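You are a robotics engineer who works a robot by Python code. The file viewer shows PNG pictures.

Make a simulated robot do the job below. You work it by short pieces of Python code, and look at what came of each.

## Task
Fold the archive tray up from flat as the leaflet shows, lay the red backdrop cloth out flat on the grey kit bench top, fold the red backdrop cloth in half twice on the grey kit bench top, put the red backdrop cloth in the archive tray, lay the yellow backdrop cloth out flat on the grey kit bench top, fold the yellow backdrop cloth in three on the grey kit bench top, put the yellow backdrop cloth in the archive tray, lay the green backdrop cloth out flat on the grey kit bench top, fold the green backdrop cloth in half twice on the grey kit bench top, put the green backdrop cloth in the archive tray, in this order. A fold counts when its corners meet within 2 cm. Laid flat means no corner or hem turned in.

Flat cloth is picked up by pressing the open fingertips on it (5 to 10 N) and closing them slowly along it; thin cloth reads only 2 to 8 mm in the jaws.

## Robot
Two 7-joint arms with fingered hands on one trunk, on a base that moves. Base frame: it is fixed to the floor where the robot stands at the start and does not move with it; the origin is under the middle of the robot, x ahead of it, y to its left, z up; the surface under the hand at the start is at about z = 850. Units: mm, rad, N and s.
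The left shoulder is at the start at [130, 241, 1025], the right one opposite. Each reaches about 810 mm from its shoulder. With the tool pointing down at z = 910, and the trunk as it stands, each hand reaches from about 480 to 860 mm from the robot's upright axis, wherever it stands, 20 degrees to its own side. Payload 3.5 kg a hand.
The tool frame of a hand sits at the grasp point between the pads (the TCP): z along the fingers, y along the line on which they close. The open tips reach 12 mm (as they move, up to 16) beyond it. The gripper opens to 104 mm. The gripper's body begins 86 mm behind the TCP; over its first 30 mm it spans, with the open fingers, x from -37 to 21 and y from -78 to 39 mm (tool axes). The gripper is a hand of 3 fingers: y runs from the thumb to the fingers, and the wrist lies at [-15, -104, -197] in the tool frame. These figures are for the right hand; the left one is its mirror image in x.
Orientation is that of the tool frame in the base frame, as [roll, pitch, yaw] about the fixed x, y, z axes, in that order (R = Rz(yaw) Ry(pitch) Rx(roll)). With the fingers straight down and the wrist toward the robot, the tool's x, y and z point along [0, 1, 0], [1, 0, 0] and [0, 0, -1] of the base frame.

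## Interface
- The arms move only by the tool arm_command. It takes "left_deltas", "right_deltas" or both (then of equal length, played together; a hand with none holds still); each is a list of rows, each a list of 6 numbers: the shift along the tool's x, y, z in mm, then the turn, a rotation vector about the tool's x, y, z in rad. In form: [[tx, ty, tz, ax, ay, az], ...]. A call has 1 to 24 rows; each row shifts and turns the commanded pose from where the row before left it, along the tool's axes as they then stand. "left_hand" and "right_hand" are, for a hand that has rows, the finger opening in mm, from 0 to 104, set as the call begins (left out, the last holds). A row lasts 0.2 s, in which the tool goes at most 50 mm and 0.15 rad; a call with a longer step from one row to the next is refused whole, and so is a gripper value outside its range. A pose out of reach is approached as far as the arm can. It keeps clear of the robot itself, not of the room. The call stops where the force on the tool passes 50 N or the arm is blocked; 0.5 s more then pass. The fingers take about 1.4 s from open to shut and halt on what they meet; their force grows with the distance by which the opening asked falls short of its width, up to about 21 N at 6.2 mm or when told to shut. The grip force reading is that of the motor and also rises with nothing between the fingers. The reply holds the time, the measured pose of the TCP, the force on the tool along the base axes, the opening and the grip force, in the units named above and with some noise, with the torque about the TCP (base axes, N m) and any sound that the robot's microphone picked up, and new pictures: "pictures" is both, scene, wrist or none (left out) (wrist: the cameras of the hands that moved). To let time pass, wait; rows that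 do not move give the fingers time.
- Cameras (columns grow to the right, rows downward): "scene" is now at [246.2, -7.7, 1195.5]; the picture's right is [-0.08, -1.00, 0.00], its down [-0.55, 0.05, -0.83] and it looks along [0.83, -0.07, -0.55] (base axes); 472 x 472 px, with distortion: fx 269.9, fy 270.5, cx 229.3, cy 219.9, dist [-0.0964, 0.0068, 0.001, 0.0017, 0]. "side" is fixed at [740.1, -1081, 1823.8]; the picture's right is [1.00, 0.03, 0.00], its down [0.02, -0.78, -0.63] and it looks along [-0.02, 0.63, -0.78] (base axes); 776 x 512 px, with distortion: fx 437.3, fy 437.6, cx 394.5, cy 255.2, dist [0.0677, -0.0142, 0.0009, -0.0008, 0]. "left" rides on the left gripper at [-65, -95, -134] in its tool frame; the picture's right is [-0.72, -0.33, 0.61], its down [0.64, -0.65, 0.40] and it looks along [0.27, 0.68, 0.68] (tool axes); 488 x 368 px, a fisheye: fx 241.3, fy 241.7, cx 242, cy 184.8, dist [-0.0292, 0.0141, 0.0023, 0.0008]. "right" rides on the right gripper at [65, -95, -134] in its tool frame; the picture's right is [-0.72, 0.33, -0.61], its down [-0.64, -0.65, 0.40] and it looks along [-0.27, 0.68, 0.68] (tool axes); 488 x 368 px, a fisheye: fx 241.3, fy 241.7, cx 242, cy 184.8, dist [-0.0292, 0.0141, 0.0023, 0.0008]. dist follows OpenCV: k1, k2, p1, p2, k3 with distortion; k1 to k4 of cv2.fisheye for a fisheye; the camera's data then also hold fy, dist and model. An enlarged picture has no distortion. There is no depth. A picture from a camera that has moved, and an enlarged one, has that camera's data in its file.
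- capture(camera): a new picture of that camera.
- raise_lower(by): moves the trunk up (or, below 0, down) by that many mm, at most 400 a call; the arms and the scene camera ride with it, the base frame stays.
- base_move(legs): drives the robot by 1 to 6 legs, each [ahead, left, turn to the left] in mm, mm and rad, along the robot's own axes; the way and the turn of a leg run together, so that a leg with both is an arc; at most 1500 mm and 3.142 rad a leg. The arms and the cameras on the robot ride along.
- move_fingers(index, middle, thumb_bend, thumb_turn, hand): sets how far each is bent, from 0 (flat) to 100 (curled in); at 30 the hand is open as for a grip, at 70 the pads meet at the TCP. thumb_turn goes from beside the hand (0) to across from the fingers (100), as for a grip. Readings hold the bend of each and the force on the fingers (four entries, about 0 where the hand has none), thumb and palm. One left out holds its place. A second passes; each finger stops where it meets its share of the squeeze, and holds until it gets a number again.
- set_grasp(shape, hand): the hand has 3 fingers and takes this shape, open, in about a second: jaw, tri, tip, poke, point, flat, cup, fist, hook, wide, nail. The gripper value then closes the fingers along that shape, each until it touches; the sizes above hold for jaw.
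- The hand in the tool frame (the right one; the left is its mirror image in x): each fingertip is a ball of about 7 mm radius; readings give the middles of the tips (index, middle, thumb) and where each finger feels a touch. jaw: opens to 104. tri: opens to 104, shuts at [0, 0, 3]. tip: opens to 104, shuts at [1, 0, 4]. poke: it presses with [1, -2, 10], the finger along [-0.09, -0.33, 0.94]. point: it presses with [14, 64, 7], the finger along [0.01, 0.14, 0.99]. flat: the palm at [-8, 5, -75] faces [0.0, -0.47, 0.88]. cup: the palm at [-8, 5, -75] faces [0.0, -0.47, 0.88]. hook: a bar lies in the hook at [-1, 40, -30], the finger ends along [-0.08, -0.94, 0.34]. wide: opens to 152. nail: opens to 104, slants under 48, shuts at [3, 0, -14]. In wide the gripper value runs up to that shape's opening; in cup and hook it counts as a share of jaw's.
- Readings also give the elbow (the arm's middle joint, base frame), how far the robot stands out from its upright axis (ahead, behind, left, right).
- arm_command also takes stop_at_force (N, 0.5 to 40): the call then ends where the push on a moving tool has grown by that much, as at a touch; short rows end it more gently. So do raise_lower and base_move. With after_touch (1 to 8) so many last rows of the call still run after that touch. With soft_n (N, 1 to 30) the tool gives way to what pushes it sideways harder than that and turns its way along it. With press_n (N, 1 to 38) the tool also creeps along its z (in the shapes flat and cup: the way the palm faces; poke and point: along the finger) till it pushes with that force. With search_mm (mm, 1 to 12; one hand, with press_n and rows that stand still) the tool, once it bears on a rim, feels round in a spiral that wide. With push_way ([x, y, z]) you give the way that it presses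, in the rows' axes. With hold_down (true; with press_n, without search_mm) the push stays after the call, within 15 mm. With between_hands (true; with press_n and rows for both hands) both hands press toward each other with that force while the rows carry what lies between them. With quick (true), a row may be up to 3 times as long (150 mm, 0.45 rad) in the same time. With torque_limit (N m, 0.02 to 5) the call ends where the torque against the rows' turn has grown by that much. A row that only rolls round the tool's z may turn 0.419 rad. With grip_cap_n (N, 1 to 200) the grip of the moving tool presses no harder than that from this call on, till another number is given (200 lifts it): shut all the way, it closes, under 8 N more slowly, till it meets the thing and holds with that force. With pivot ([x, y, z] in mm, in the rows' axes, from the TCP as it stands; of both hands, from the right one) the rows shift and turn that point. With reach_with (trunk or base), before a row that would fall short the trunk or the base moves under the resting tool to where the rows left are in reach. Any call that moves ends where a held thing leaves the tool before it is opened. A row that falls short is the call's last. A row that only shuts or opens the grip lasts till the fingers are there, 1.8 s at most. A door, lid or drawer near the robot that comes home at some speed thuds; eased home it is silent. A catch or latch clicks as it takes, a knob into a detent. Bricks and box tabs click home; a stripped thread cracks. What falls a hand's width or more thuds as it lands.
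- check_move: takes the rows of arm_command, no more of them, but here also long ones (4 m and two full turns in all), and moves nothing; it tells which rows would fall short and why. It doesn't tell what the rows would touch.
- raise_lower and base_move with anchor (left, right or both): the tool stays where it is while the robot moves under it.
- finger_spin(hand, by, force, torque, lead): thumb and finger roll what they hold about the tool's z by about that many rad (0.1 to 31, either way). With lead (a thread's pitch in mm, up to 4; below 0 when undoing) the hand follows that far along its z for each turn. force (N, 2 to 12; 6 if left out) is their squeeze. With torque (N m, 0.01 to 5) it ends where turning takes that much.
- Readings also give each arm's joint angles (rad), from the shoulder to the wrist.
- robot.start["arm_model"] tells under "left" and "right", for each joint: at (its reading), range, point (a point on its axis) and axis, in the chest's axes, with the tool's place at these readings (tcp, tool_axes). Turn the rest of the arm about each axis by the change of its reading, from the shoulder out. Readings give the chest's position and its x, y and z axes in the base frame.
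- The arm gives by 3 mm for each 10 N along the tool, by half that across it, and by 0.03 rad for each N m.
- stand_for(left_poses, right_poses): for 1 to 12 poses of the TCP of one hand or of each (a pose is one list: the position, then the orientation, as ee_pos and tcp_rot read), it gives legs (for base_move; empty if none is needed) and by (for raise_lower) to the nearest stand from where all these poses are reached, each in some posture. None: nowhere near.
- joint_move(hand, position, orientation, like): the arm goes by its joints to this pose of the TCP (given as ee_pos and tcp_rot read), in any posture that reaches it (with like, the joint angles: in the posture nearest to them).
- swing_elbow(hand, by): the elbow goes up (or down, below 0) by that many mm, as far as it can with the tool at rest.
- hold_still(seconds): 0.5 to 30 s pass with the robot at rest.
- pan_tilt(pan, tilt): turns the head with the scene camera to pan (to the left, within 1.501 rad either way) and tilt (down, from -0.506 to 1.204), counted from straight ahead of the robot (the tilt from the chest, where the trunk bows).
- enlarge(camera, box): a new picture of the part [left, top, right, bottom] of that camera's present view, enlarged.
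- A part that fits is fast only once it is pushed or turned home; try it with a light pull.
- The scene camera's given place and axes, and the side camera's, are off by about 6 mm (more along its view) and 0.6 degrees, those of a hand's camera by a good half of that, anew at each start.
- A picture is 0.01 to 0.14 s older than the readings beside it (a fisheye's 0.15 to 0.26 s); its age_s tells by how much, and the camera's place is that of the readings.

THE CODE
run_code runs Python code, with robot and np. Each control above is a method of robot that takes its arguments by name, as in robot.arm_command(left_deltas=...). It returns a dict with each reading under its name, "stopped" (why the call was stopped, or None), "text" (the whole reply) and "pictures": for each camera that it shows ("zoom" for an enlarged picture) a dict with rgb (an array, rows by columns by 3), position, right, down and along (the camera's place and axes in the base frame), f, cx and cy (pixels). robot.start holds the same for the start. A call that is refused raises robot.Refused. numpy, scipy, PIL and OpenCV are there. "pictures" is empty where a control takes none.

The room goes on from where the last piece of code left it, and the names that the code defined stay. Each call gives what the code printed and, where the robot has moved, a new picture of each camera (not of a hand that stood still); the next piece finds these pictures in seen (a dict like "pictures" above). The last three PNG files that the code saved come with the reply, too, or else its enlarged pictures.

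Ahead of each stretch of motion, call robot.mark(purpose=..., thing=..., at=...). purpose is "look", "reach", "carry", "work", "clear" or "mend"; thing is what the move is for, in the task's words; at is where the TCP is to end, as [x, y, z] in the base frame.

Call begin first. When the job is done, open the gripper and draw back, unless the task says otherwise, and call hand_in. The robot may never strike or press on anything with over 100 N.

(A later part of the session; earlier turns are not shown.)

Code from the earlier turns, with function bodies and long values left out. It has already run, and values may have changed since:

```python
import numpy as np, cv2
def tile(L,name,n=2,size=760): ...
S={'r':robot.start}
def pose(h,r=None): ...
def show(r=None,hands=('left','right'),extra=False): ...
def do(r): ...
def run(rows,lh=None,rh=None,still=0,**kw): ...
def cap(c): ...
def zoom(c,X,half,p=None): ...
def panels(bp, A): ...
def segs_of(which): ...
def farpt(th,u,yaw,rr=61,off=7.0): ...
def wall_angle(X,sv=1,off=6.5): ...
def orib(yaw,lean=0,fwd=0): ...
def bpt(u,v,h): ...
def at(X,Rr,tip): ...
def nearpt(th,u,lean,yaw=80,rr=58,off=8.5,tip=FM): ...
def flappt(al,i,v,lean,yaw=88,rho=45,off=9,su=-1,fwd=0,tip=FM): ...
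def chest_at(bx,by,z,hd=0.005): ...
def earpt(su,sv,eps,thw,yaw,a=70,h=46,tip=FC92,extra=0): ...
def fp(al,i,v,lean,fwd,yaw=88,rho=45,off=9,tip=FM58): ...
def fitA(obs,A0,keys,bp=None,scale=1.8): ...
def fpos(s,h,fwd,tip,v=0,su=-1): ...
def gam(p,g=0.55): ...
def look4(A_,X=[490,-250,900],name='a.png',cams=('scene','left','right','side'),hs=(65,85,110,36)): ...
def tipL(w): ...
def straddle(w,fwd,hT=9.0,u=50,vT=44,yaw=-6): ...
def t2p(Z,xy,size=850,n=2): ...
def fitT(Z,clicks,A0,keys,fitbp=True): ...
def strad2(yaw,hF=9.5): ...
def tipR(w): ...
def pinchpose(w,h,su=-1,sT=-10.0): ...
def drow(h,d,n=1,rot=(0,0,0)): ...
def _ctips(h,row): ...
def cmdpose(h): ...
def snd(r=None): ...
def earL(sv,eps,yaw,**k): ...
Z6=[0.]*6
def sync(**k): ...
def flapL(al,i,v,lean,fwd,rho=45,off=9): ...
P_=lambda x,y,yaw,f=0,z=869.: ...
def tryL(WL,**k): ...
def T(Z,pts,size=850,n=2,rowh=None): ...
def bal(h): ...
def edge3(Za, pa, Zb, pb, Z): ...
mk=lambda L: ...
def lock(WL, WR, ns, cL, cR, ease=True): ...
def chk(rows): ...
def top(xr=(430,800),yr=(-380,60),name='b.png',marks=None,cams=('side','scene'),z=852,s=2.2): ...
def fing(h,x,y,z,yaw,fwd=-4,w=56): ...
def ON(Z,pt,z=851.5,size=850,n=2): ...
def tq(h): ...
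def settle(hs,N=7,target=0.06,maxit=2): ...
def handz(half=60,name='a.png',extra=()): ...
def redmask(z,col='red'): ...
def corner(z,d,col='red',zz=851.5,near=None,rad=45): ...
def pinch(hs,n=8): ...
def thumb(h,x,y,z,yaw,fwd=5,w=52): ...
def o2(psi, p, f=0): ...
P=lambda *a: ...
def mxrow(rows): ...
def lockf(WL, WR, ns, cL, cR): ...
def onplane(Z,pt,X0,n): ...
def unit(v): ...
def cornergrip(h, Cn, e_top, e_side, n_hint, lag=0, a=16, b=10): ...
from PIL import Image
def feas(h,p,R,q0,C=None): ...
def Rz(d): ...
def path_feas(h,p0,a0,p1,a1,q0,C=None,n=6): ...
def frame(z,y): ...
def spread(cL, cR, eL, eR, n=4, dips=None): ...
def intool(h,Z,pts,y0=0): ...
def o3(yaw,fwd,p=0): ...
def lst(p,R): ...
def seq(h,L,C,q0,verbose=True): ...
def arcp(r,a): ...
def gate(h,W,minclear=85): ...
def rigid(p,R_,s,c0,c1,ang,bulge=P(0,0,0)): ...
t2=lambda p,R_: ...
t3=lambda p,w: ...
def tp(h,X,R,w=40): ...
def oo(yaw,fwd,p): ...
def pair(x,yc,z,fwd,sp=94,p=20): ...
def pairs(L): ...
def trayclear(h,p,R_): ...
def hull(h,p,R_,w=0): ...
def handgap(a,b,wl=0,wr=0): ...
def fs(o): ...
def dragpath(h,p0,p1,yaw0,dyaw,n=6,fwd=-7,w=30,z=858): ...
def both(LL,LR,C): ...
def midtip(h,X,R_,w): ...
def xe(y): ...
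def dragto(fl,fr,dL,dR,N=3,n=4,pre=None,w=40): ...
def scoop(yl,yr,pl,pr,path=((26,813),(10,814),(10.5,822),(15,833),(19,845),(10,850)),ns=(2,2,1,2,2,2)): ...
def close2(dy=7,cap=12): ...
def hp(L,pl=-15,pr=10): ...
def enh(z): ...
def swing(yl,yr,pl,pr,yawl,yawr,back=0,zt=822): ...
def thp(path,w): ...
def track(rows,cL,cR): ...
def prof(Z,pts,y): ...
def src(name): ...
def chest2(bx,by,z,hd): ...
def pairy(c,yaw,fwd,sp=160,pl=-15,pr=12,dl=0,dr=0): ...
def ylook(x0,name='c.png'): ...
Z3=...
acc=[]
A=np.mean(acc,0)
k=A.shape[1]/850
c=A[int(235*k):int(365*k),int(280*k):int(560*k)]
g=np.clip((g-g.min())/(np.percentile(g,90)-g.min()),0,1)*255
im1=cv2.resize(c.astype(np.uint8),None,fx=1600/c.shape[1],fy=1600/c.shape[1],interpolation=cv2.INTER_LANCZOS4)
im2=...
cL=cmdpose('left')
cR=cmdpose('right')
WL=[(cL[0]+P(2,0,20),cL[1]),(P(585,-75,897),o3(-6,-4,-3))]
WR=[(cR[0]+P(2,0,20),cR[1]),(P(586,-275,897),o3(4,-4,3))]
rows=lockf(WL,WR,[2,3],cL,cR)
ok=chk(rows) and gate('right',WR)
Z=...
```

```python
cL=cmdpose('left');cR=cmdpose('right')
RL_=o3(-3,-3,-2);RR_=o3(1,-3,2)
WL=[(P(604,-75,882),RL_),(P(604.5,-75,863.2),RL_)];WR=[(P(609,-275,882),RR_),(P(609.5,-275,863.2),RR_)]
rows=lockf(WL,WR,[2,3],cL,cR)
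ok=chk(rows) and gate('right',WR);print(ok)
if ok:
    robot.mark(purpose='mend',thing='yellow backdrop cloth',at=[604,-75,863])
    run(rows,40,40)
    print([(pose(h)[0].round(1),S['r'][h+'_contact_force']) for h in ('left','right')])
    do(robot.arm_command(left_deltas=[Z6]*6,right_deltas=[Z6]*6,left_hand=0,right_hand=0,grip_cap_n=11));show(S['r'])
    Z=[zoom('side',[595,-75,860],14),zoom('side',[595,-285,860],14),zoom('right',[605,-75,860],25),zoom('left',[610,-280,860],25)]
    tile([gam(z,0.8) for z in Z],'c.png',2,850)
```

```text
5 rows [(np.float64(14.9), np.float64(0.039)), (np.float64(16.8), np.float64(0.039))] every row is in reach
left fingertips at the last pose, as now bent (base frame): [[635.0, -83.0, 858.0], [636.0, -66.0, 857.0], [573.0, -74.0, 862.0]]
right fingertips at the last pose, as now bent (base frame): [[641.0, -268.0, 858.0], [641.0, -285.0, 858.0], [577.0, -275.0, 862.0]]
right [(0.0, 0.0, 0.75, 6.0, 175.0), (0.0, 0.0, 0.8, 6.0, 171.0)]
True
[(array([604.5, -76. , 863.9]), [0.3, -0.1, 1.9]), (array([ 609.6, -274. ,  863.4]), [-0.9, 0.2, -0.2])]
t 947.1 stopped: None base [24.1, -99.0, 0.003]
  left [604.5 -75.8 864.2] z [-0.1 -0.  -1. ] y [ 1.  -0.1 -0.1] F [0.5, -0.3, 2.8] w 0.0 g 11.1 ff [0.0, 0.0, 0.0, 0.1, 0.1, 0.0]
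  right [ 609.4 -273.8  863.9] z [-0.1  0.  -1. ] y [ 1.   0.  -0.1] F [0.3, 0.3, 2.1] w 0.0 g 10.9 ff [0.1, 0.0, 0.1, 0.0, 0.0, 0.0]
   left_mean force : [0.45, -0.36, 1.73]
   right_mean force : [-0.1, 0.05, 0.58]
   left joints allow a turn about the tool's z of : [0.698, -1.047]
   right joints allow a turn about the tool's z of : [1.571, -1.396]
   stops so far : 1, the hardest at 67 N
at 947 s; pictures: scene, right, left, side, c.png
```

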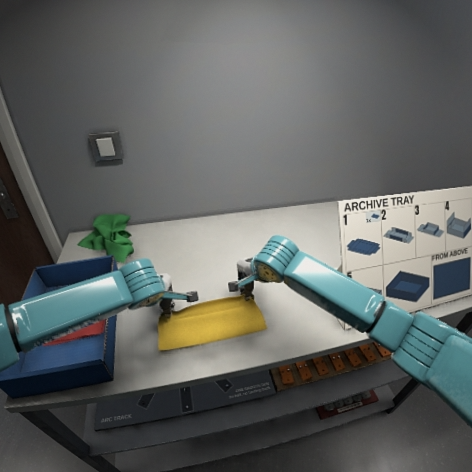

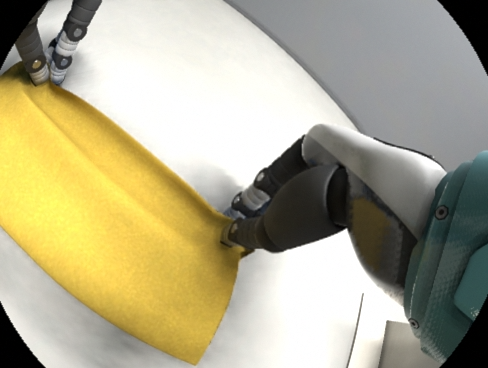

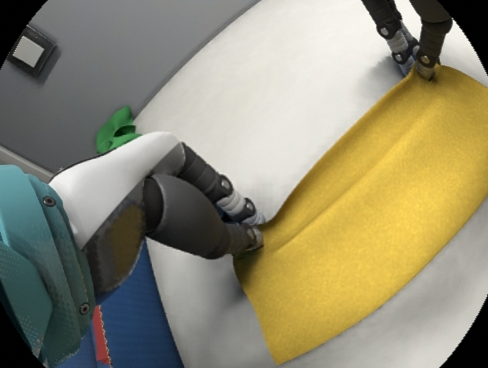

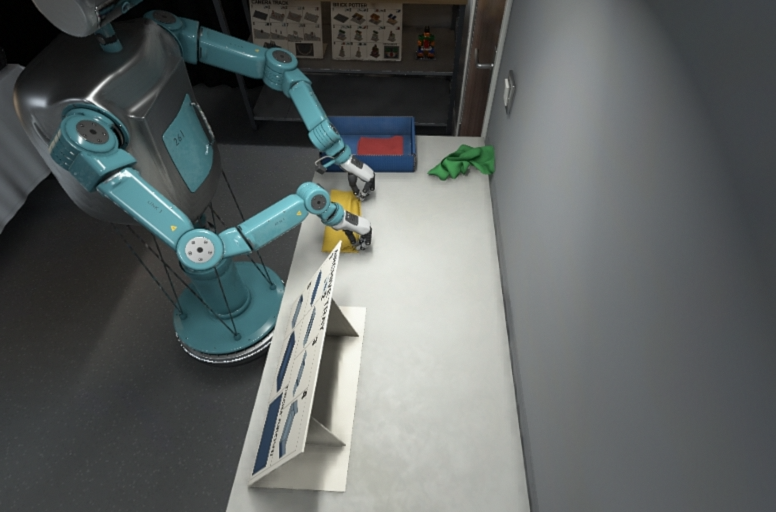

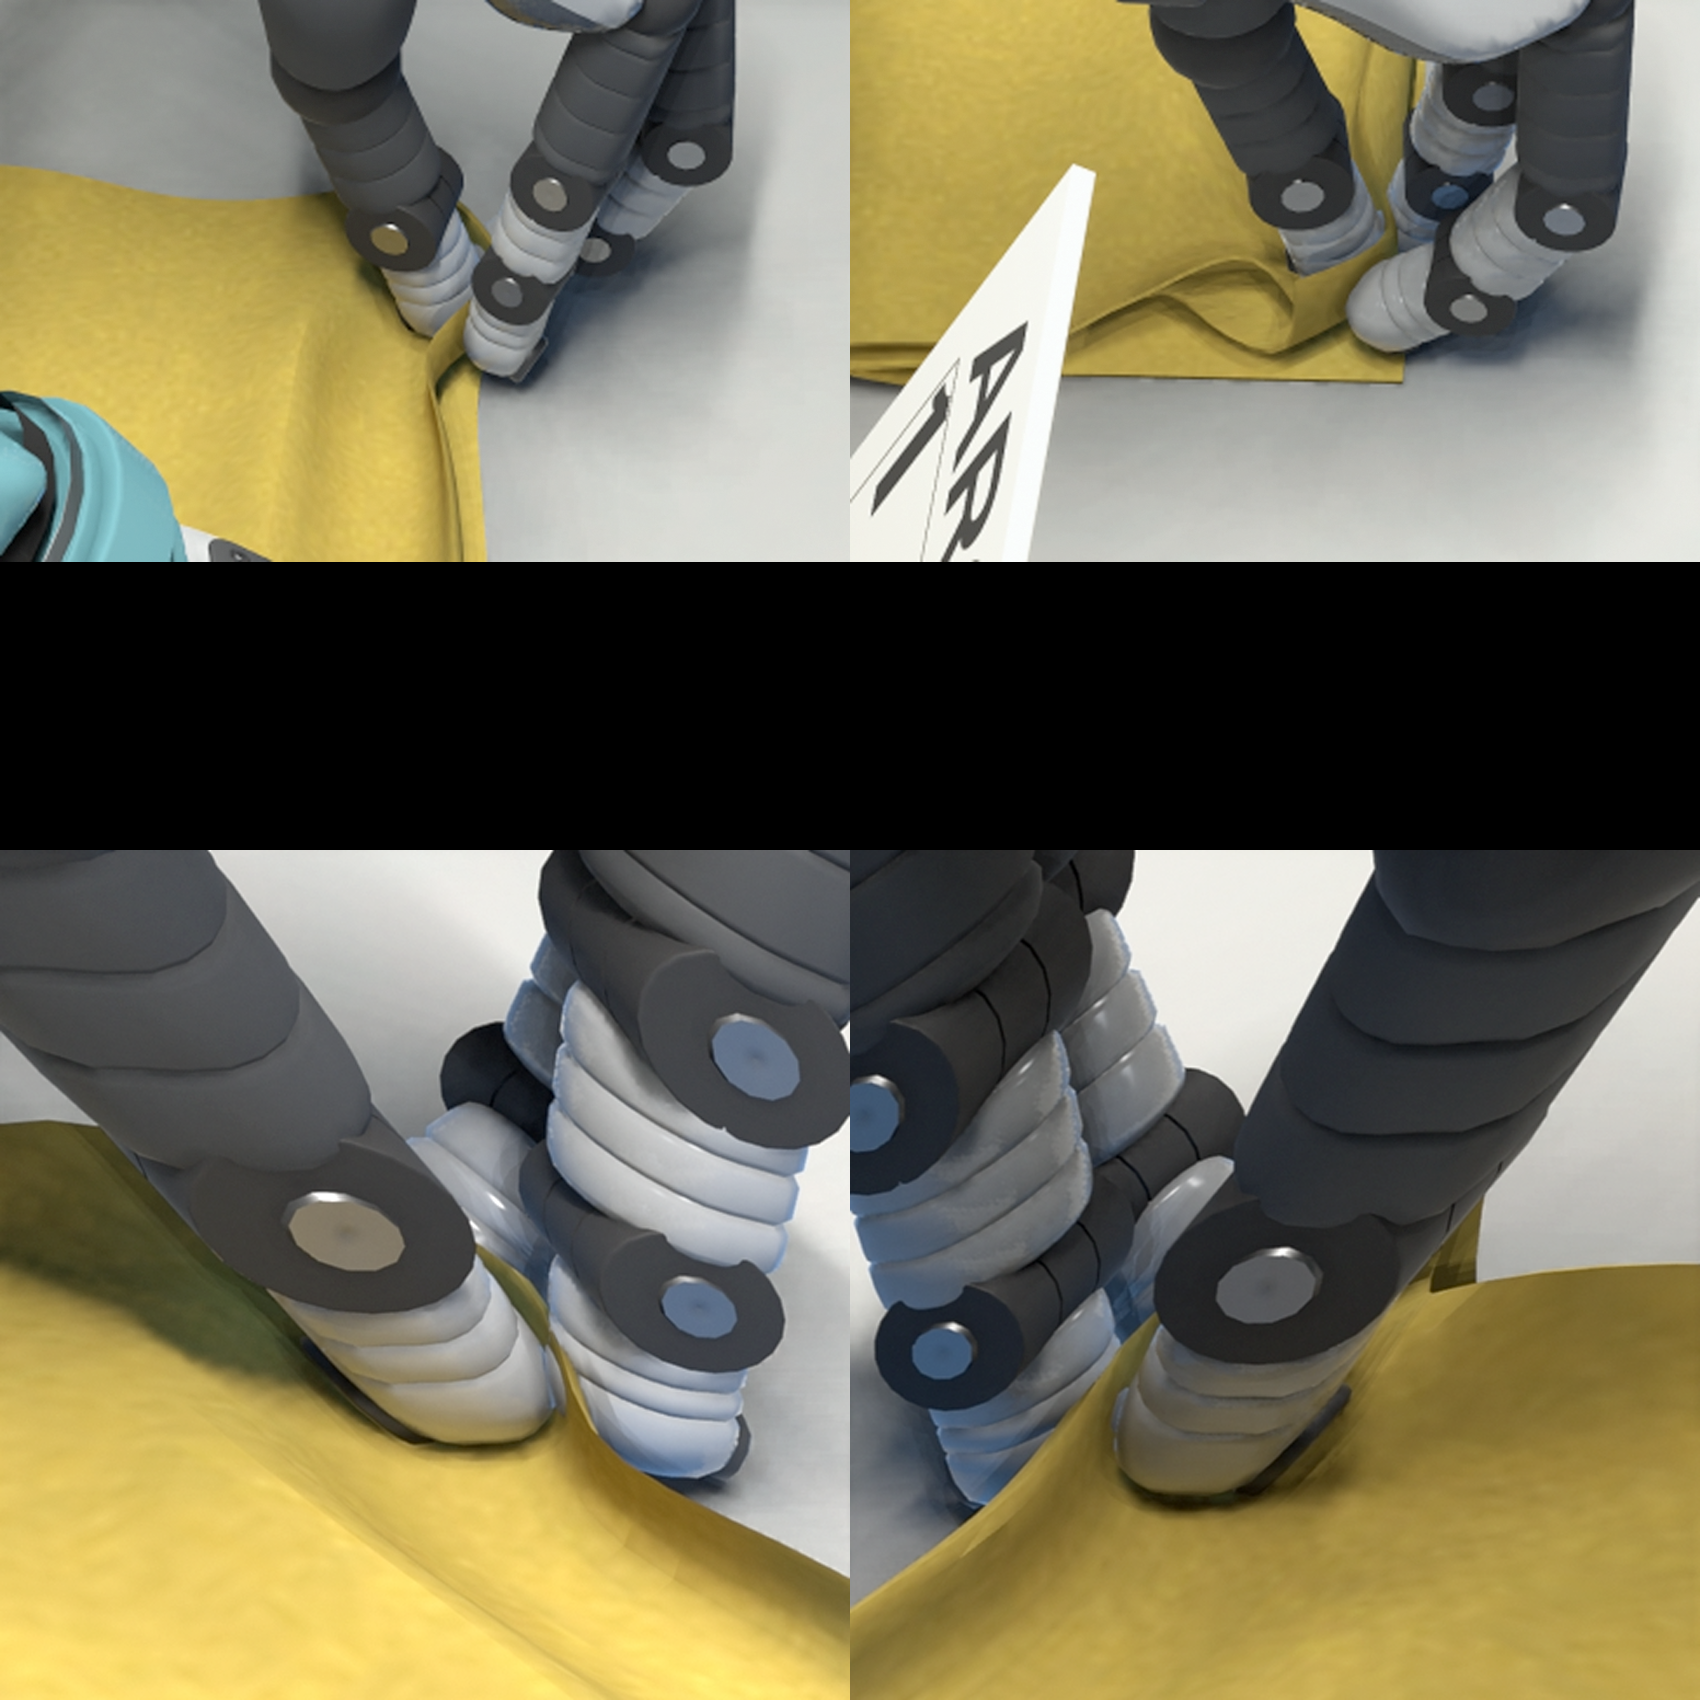

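```python
cL=cmdpose('left');cR=cmdpose('right')
pth=[(94,878,-3,0.2),(72,912,-1,0.5),(40,946,2,0.8),(16,970,4,1),(6,982,5,1)]
WL=[(P(500+dx,-75.3,z),o3(-3+3*s,f,-2-8*s)) for dx,z,f,s in pth];WR=[(P(508+dx,-274.5,z),o3(1-s,f,2+6*s)) for dx,z,f,s in pth]
rows=lockf(WL,WR,[2,2,2,2,2],cL,cR)
ok=chk(rows) and gate('right',WR) and gate('left',WL);print(ok)
if ok:
    robot.mark(purpose='mend',thing='yellow backdrop cloth',at=[506,-75,982])
    run(rows,still=1);show(S['r'])
    Z=[zoom('side',[530,-190,900],55),zoom('side',[525,-290,875],16),zoom('scene',[510,-175,900],110),cap('left')]
    tile([gam(z,0.8) for z in Z],'c.png',2,850)
```

```text
10 rows [(np.float64(23.8), np.float64(0.035)), (np.float64(23.8), np.float64(0.031))] every row is in reach
left fingertips at the last pose, as now bent (base frame): [[509.0, -85.0, 980.0], [508.0, -65.0, 977.0], [498.0, -76.0, 977.0]]
right fingertips at the last pose, as now bent (base frame): [[519.0, -269.0, 978.0], [516.0, -285.0, 975.0], [507.0, -274.0, 977.0]]
right [(0.0, 0.0, 0.76, 6.0, 175.0), (0.0, 0.0, 0.68, 6.0, 184.0), (0.0, 0.0, 0.57, 4.0, 190.0), (0.0, 0.0, 0.41, 4.0, 196.0), (0.0, 0.0, 0.35, 4.0, 199.0)]
left [(0.0, 0.0, 0.66, 2.0, 412.0), (0.0, 0.0, 0.74, 2.0, 405.0), (0.0, 0.0, 0.7, 6.0, 400.0), (0.0, 0.0, 0.55, 4.0, 399.0), (0.0, 0.0, 0.49, 4.0, 400.0)]
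True
t 949.7 stopped: None base [24.1, -99.0, 0.003]
  left [506.8 -75.  981.3] z [ 0.1 -0.2 -1. ] y [1.  0.  0.1] F [0.0, 0.1, -0.1] w 0.0 g 10.9 ff [0.0, 0.1, 0.0, 0.0, 0.1, 0.0]
  right [ 514.8 -276.1  982.9] z [ 0.1  0.1 -1. ] y [1.  0.  0.1] F [-0.2, -0.3, -0.6] w 0.0 g 10.9 ff [0.0, 0.0, 0.0, 0.1, 0.0, 0.0]
   left joints allow a turn about the tool's z of : [1.047, -1.745]
   right joints allow a turn about the tool's z of : [0.698, -3.84]
   stops so far : 1, the hardest at 67 N
at 950 s; pictures: scene, right, left, side, c.png
```

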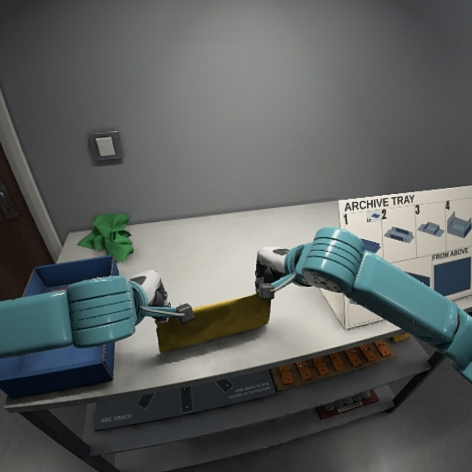

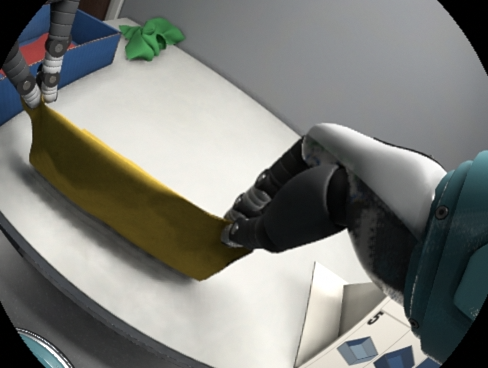

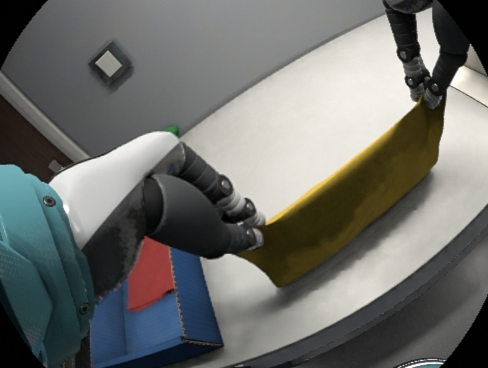

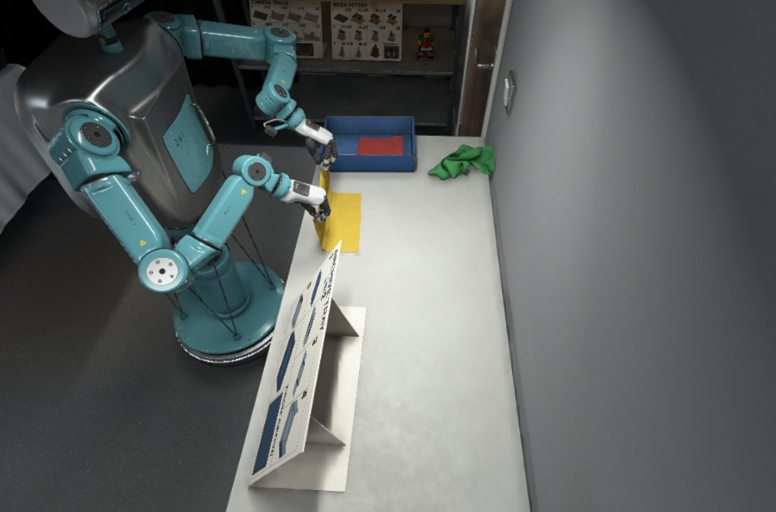

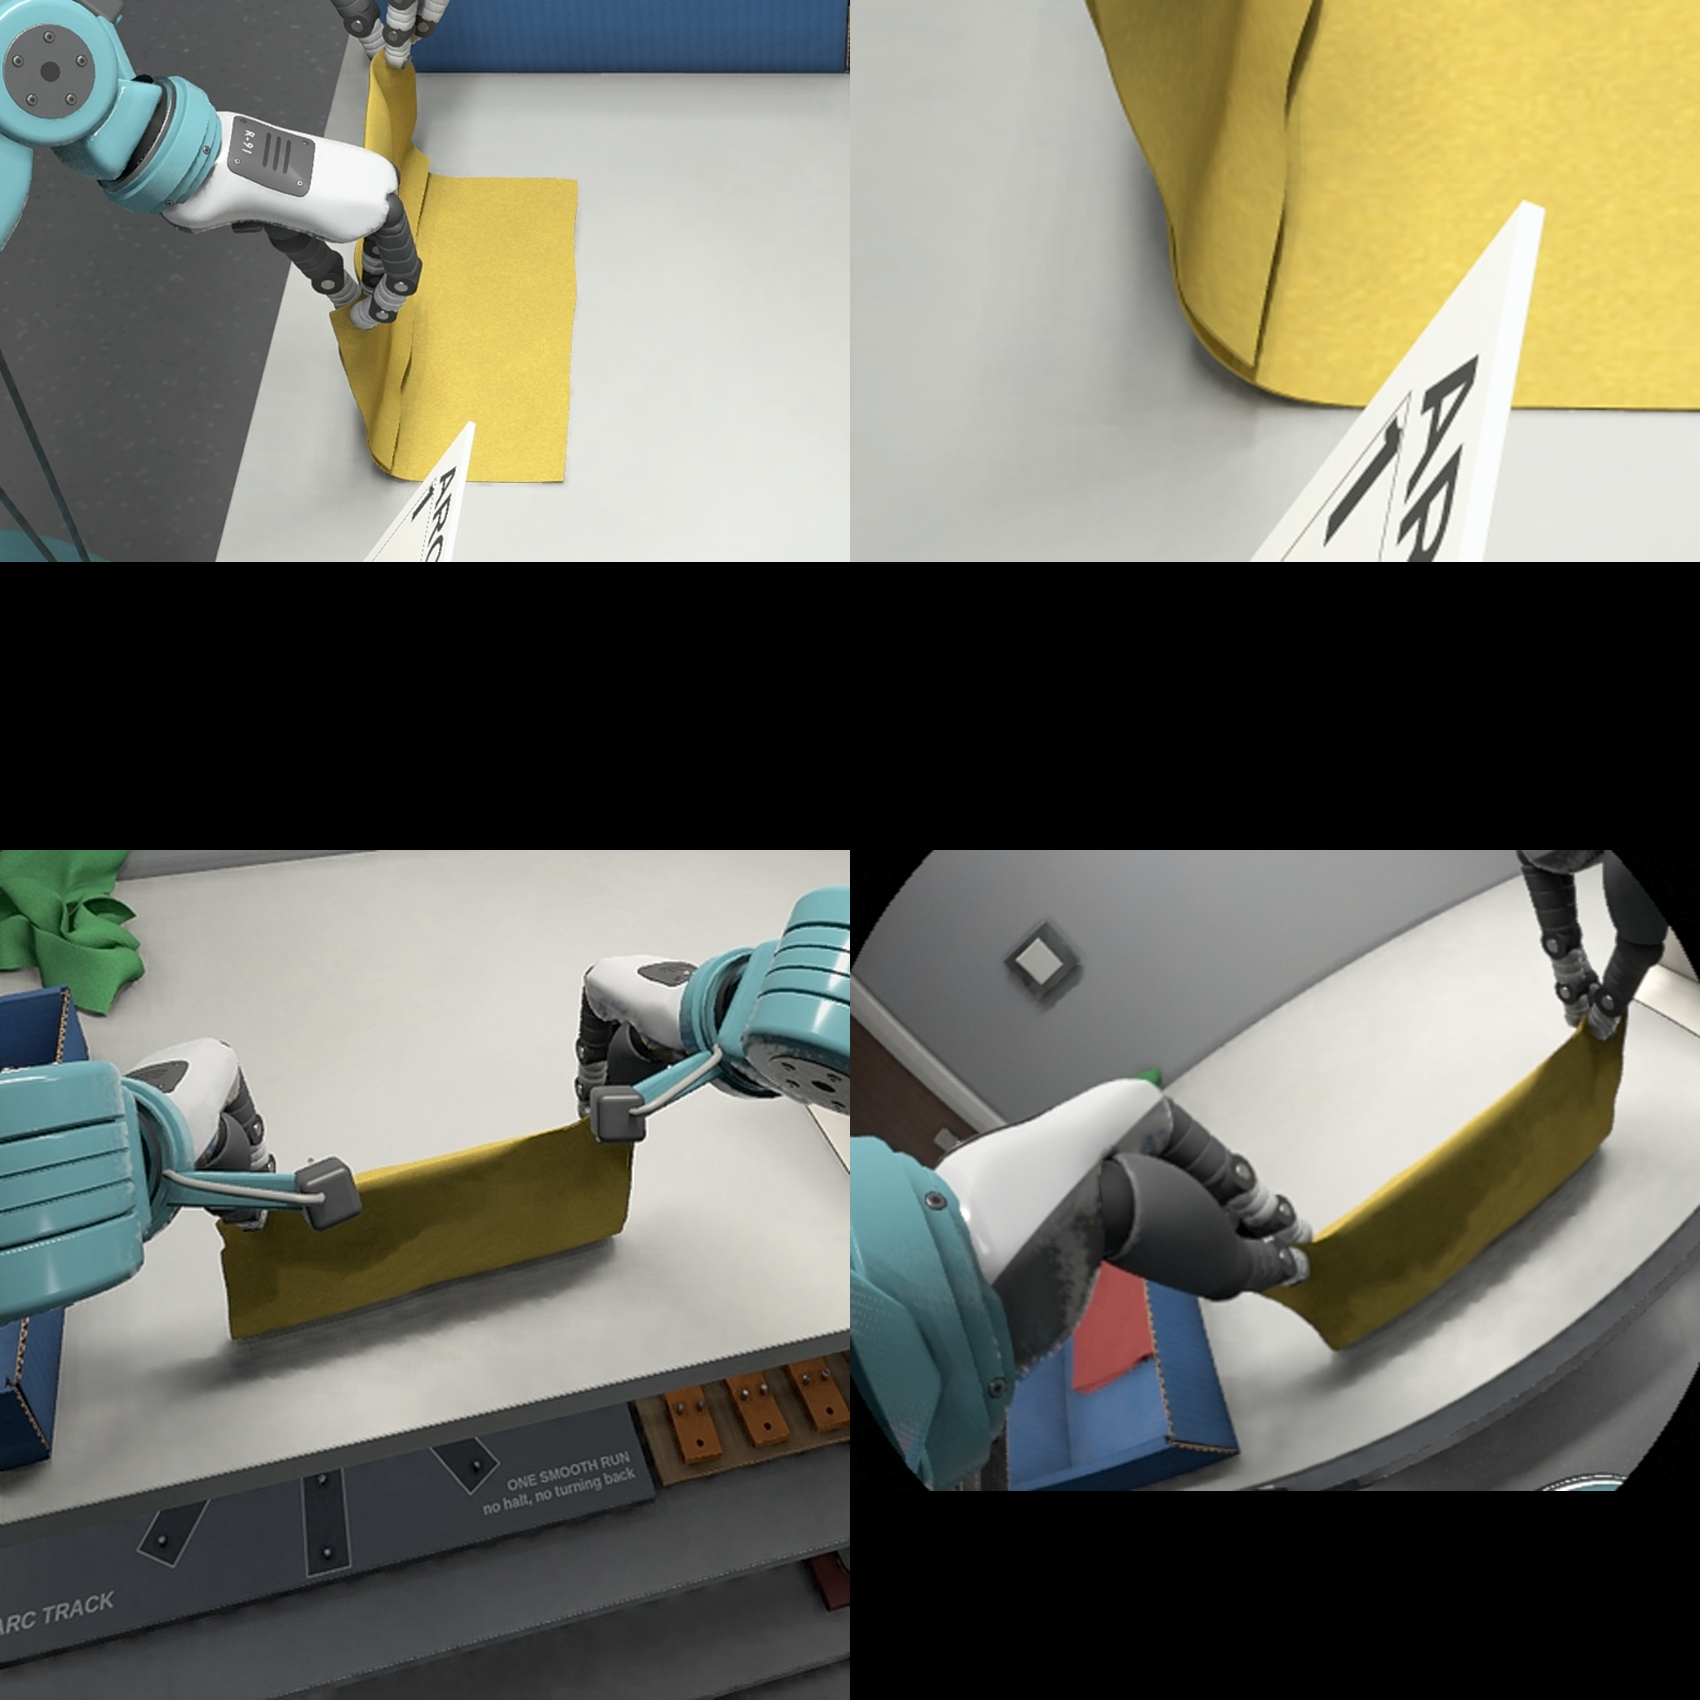

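```python
cL=cmdpose('left');cR=cmdpose('right')
def yp(pth,xl=500,xr=508): return [(P(xl+dx,-75.3,z),o3(0,f,-10)) for dx,z,f in pth],[(P(xr+dx,-274.8,z),o3(0,f,8)) for dx,z,f in pth]
WL,WR=yp([(11,992,4),(20,998,2)])
rows=lockf(WL,WR,[1,2],cL,cR)
ok=chk(rows);print(ok)
if ok:
    robot.mark(purpose='mend',thing='yellow backdrop cloth',at=[520,-75,998])
    run(rows,still=1)
    Z=[zoom('side',[530,-190,900],55),zoom('side',[525,-290,875],16),zoom('side',[525,-80,885],16),zoom('left',[520,-280,900],60)]
    tile([gam(z,0.8) for z in Z],'c.png',2,850)
```

```text
3 rows [(np.float64(11.5), np.float64(0.017)), (np.float64(11.1), np.float64(0.018))] every row is in reach
left fingertips at the last pose, as now bent (base frame): [[523.0, -85.0, 996.0], [522.0, -65.0, 993.0], [512.0, -76.0, 994.0]]
right fingertips at the last pose, as now bent (base frame): [[533.0, -269.0, 994.0], [529.0, -285.0, 991.0], [520.0, -274.0, 993.0]]
True
at 951 s; pictures: scene, right, left, side, c.png
```

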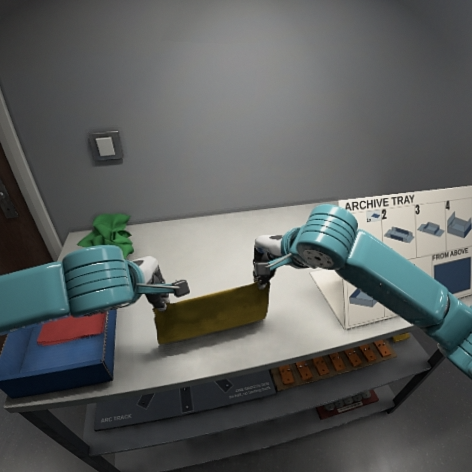

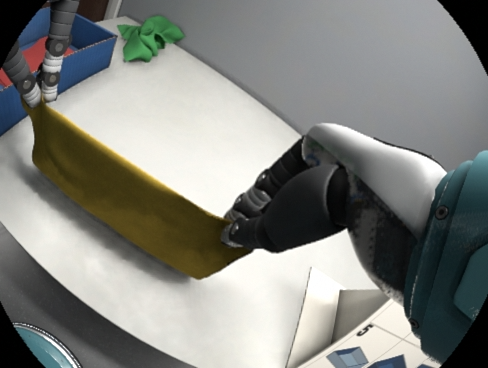

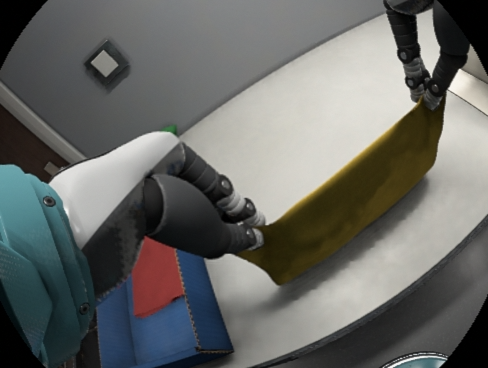

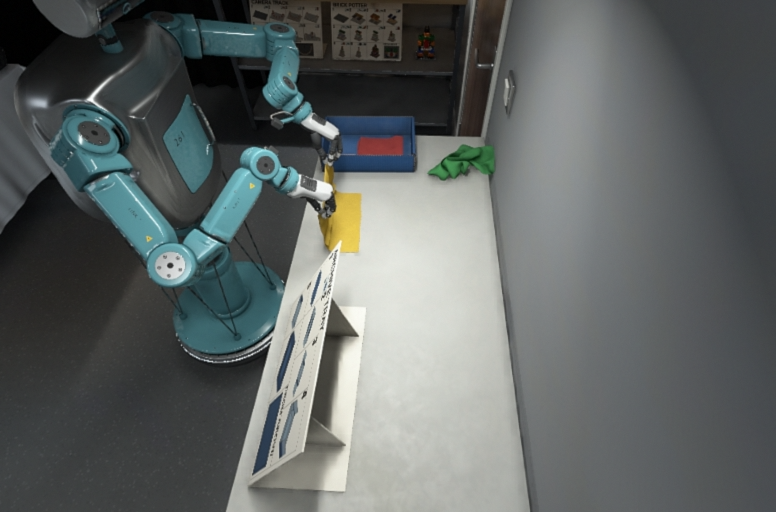

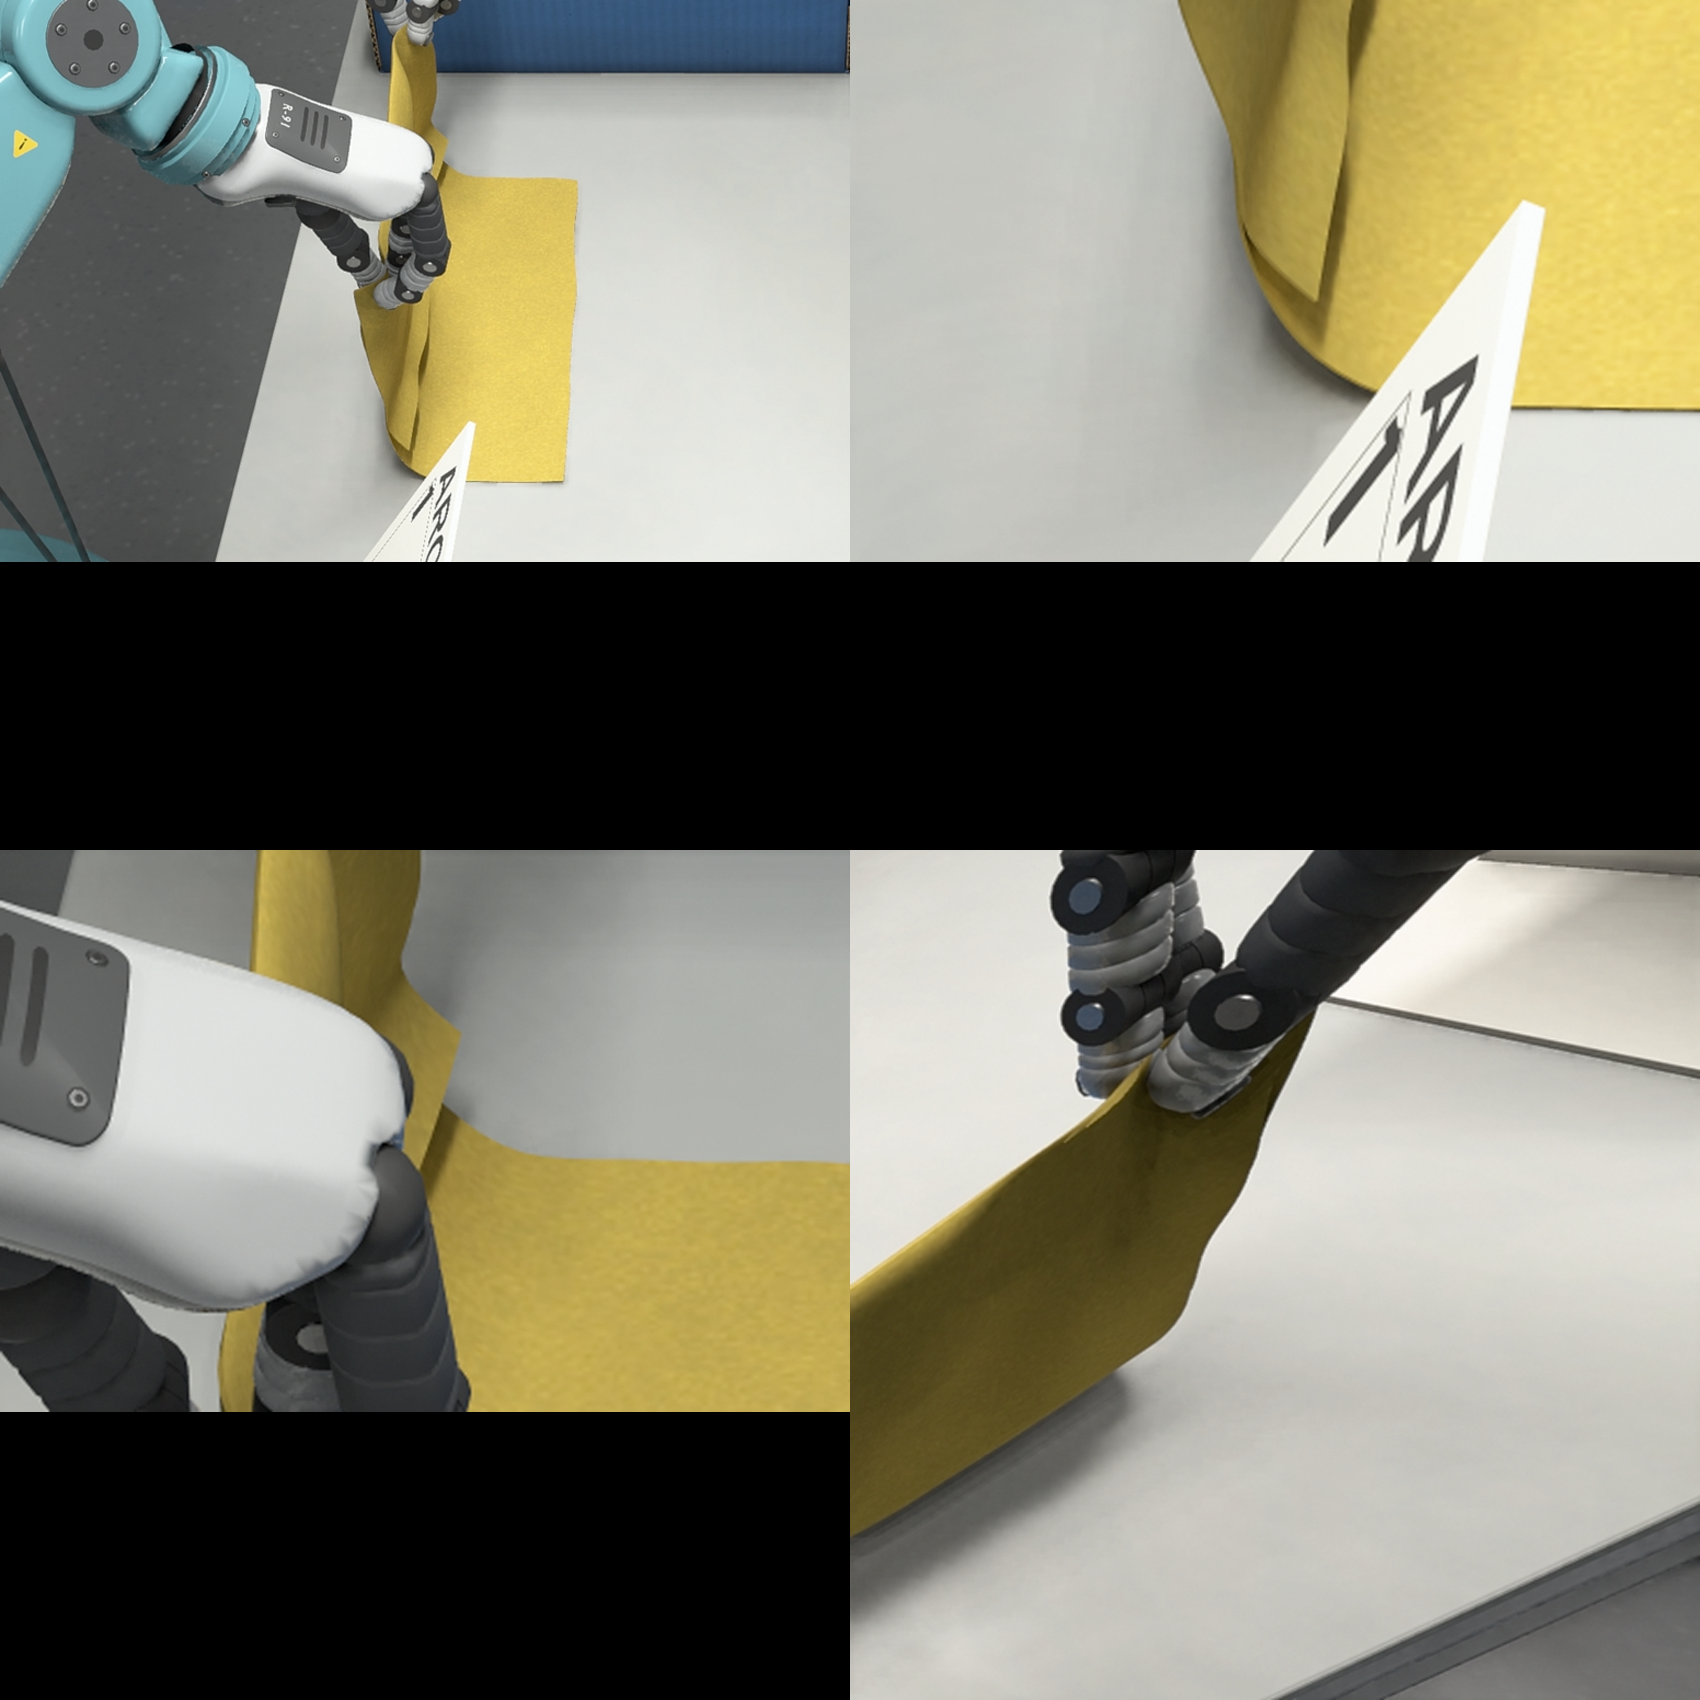

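```python
prof(Z,[(1243,222),(1318,300)],-297)
cL=cmdpose('left');cR=cmdpose('right')
def ep(pth,pl_=-12,pr_=9,yl_=-75.3,yr_=-274.8): return [(P(xe(yl_)+dx,yl_,z),o3(0,f,pl_)) for dx,z,f in pth],[(P(xe(yr_)+dx,yr_,z),o3(0,f,pr_)) for dx,z,f in pth]
WL,WR=ep([(55,1016,8),(10,1030,14),(-26,1032,18),(-30,1000,16),(-28,955,12)])
rows=lockf(WL,WR,[2,2,2,2,2],cL,cR)
print(chk(rows),gate('right',WR),gate('left',WL))
```

```text
[[522.1, -297.0, 898.7], [531.7, -297.0, 879.7]] 21.2
10 rows [(np.float64(24.3), np.float64(0.058)), (np.float64(24.6), np.float64(0.055))] right hand would fall short: row 4, 5, 6 (row 4: joint 4 at its end (1 is at the shoulder); short by 14.0 mm and 0.035 rad; the last pose is in reach with the trunk moved by 50.0 mm; with reach_with the robot looks for a place from which the rows are in reach)
left fingertips at the last pose, as now bent (base frame): [[410.0, -85.0, 954.0], [410.0, -65.0, 950.0], [400.0, -76.0, 950.0]]
right fingertips at the last pose, as now bent (base frame): [[407.0, -269.0, 952.0], [404.0, -285.0, 948.0], [395.0, -274.0, 949.0]]
right [(0.0, 0.0, 0.17, 4.0, 208.0), (17.0, 0.06, 0.03, 4.0, 219.0), (45.0, 0.18, 0.03, 4.0, 223.0), (42.0, 0.14, 0.03, 4.0, 218.0), (24.0, 0.05, 0.03, 4.0, 215.0)]
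left [(0.0, 0.0, 0.36, 4.0, 403.0), (0.0, 0.0, 0.16, 4.0, 411.0), (1.0, 0.0, 0.03, 4.0, 420.0), (0.0, 0.0, 0.06, 4.0, 416.0), (0.0, 0.0, 0.15, 4.0, 410.0)]
False True True
at 951 s; pictures: scene, side
```

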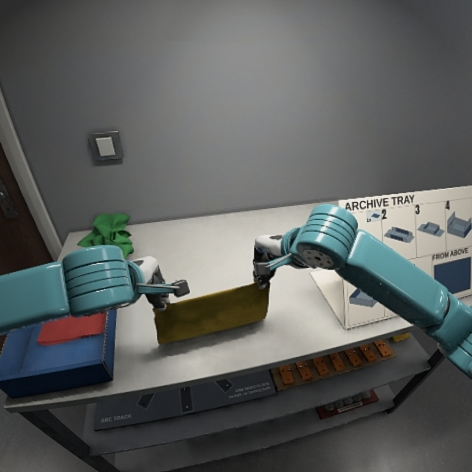

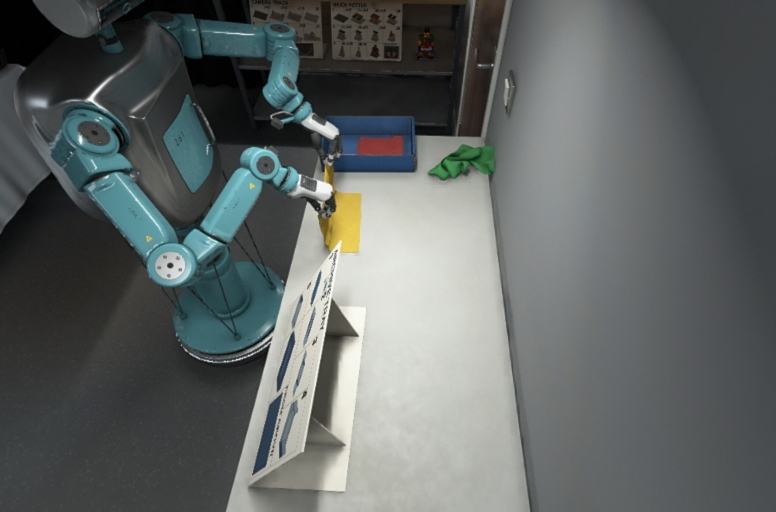

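```python
WL,WR=ep([(85+(-5),1016,6),(85-24,1030,10)])
WL[0]=(P(510,-75.3,1016),WL[0][1]);WR[0]=(P(511,-274.8,1016),WR[0][1])
rows=lockf(WL,WR,[2,2],cL,cR)
ok=chk(rows);print(ok)
if ok:
    robot.mark(purpose='mend',thing='yellow backdrop cloth',at=[411,-75,1030])
    run(rows)
    do(robot.base_move(legs=[[-85,0,0]]));show(S['r'])
    Z=[zoom('side',[460,-190,900],55),zoom('side',[450,-290,880],22),zoom('side',[460,-70,880],22),zoom('scene',[440,-175,900],110)]
    tile([gam(z,0.8) for z in Z],'c.png',2,850)
```

```text
4 rows [(np.float64(10.6), np.float64(0.042)), (np.float64(12.6), np.float64(0.037))] every row is in reach
left fingertips at the last pose, as now bent (base frame): [[499.0, -85.0, 1029.0], [499.0, -65.0, 1025.0], [489.0, -76.0, 1025.0]]
right fingertips at the last pose, as now bent (base frame): [[496.0, -269.0, 1027.0], [493.0, -285.0, 1023.0], [484.0, -274.0, 1025.0]]
True
t 954.3 stopped: None base [-57.6, -97.5, 0.001]
  left [ 411.1  -74.2 1029.6] z [ 0.2 -0.2 -1. ] y [1.  0.  0.2] F [-0.5, 0.4, -0.6] w 0.0 g 10.9 ff [0.0, 0.0, 0.1, 0.1, 0.0, 0.1]
  right [ 406.3 -274.3 1028.9] z [ 0.2  0.2 -1. ] y [1.  0.  0.2] F [-0.3, -0.1, 0.2] w 0.0 g 10.9 ff [0.0, 0.1, 0.0, 0.0, 0.0, 0.1]
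   stops so far : 1, the hardest at 67 N
at 955 s; pictures: scene, right, left, side, c.png
```

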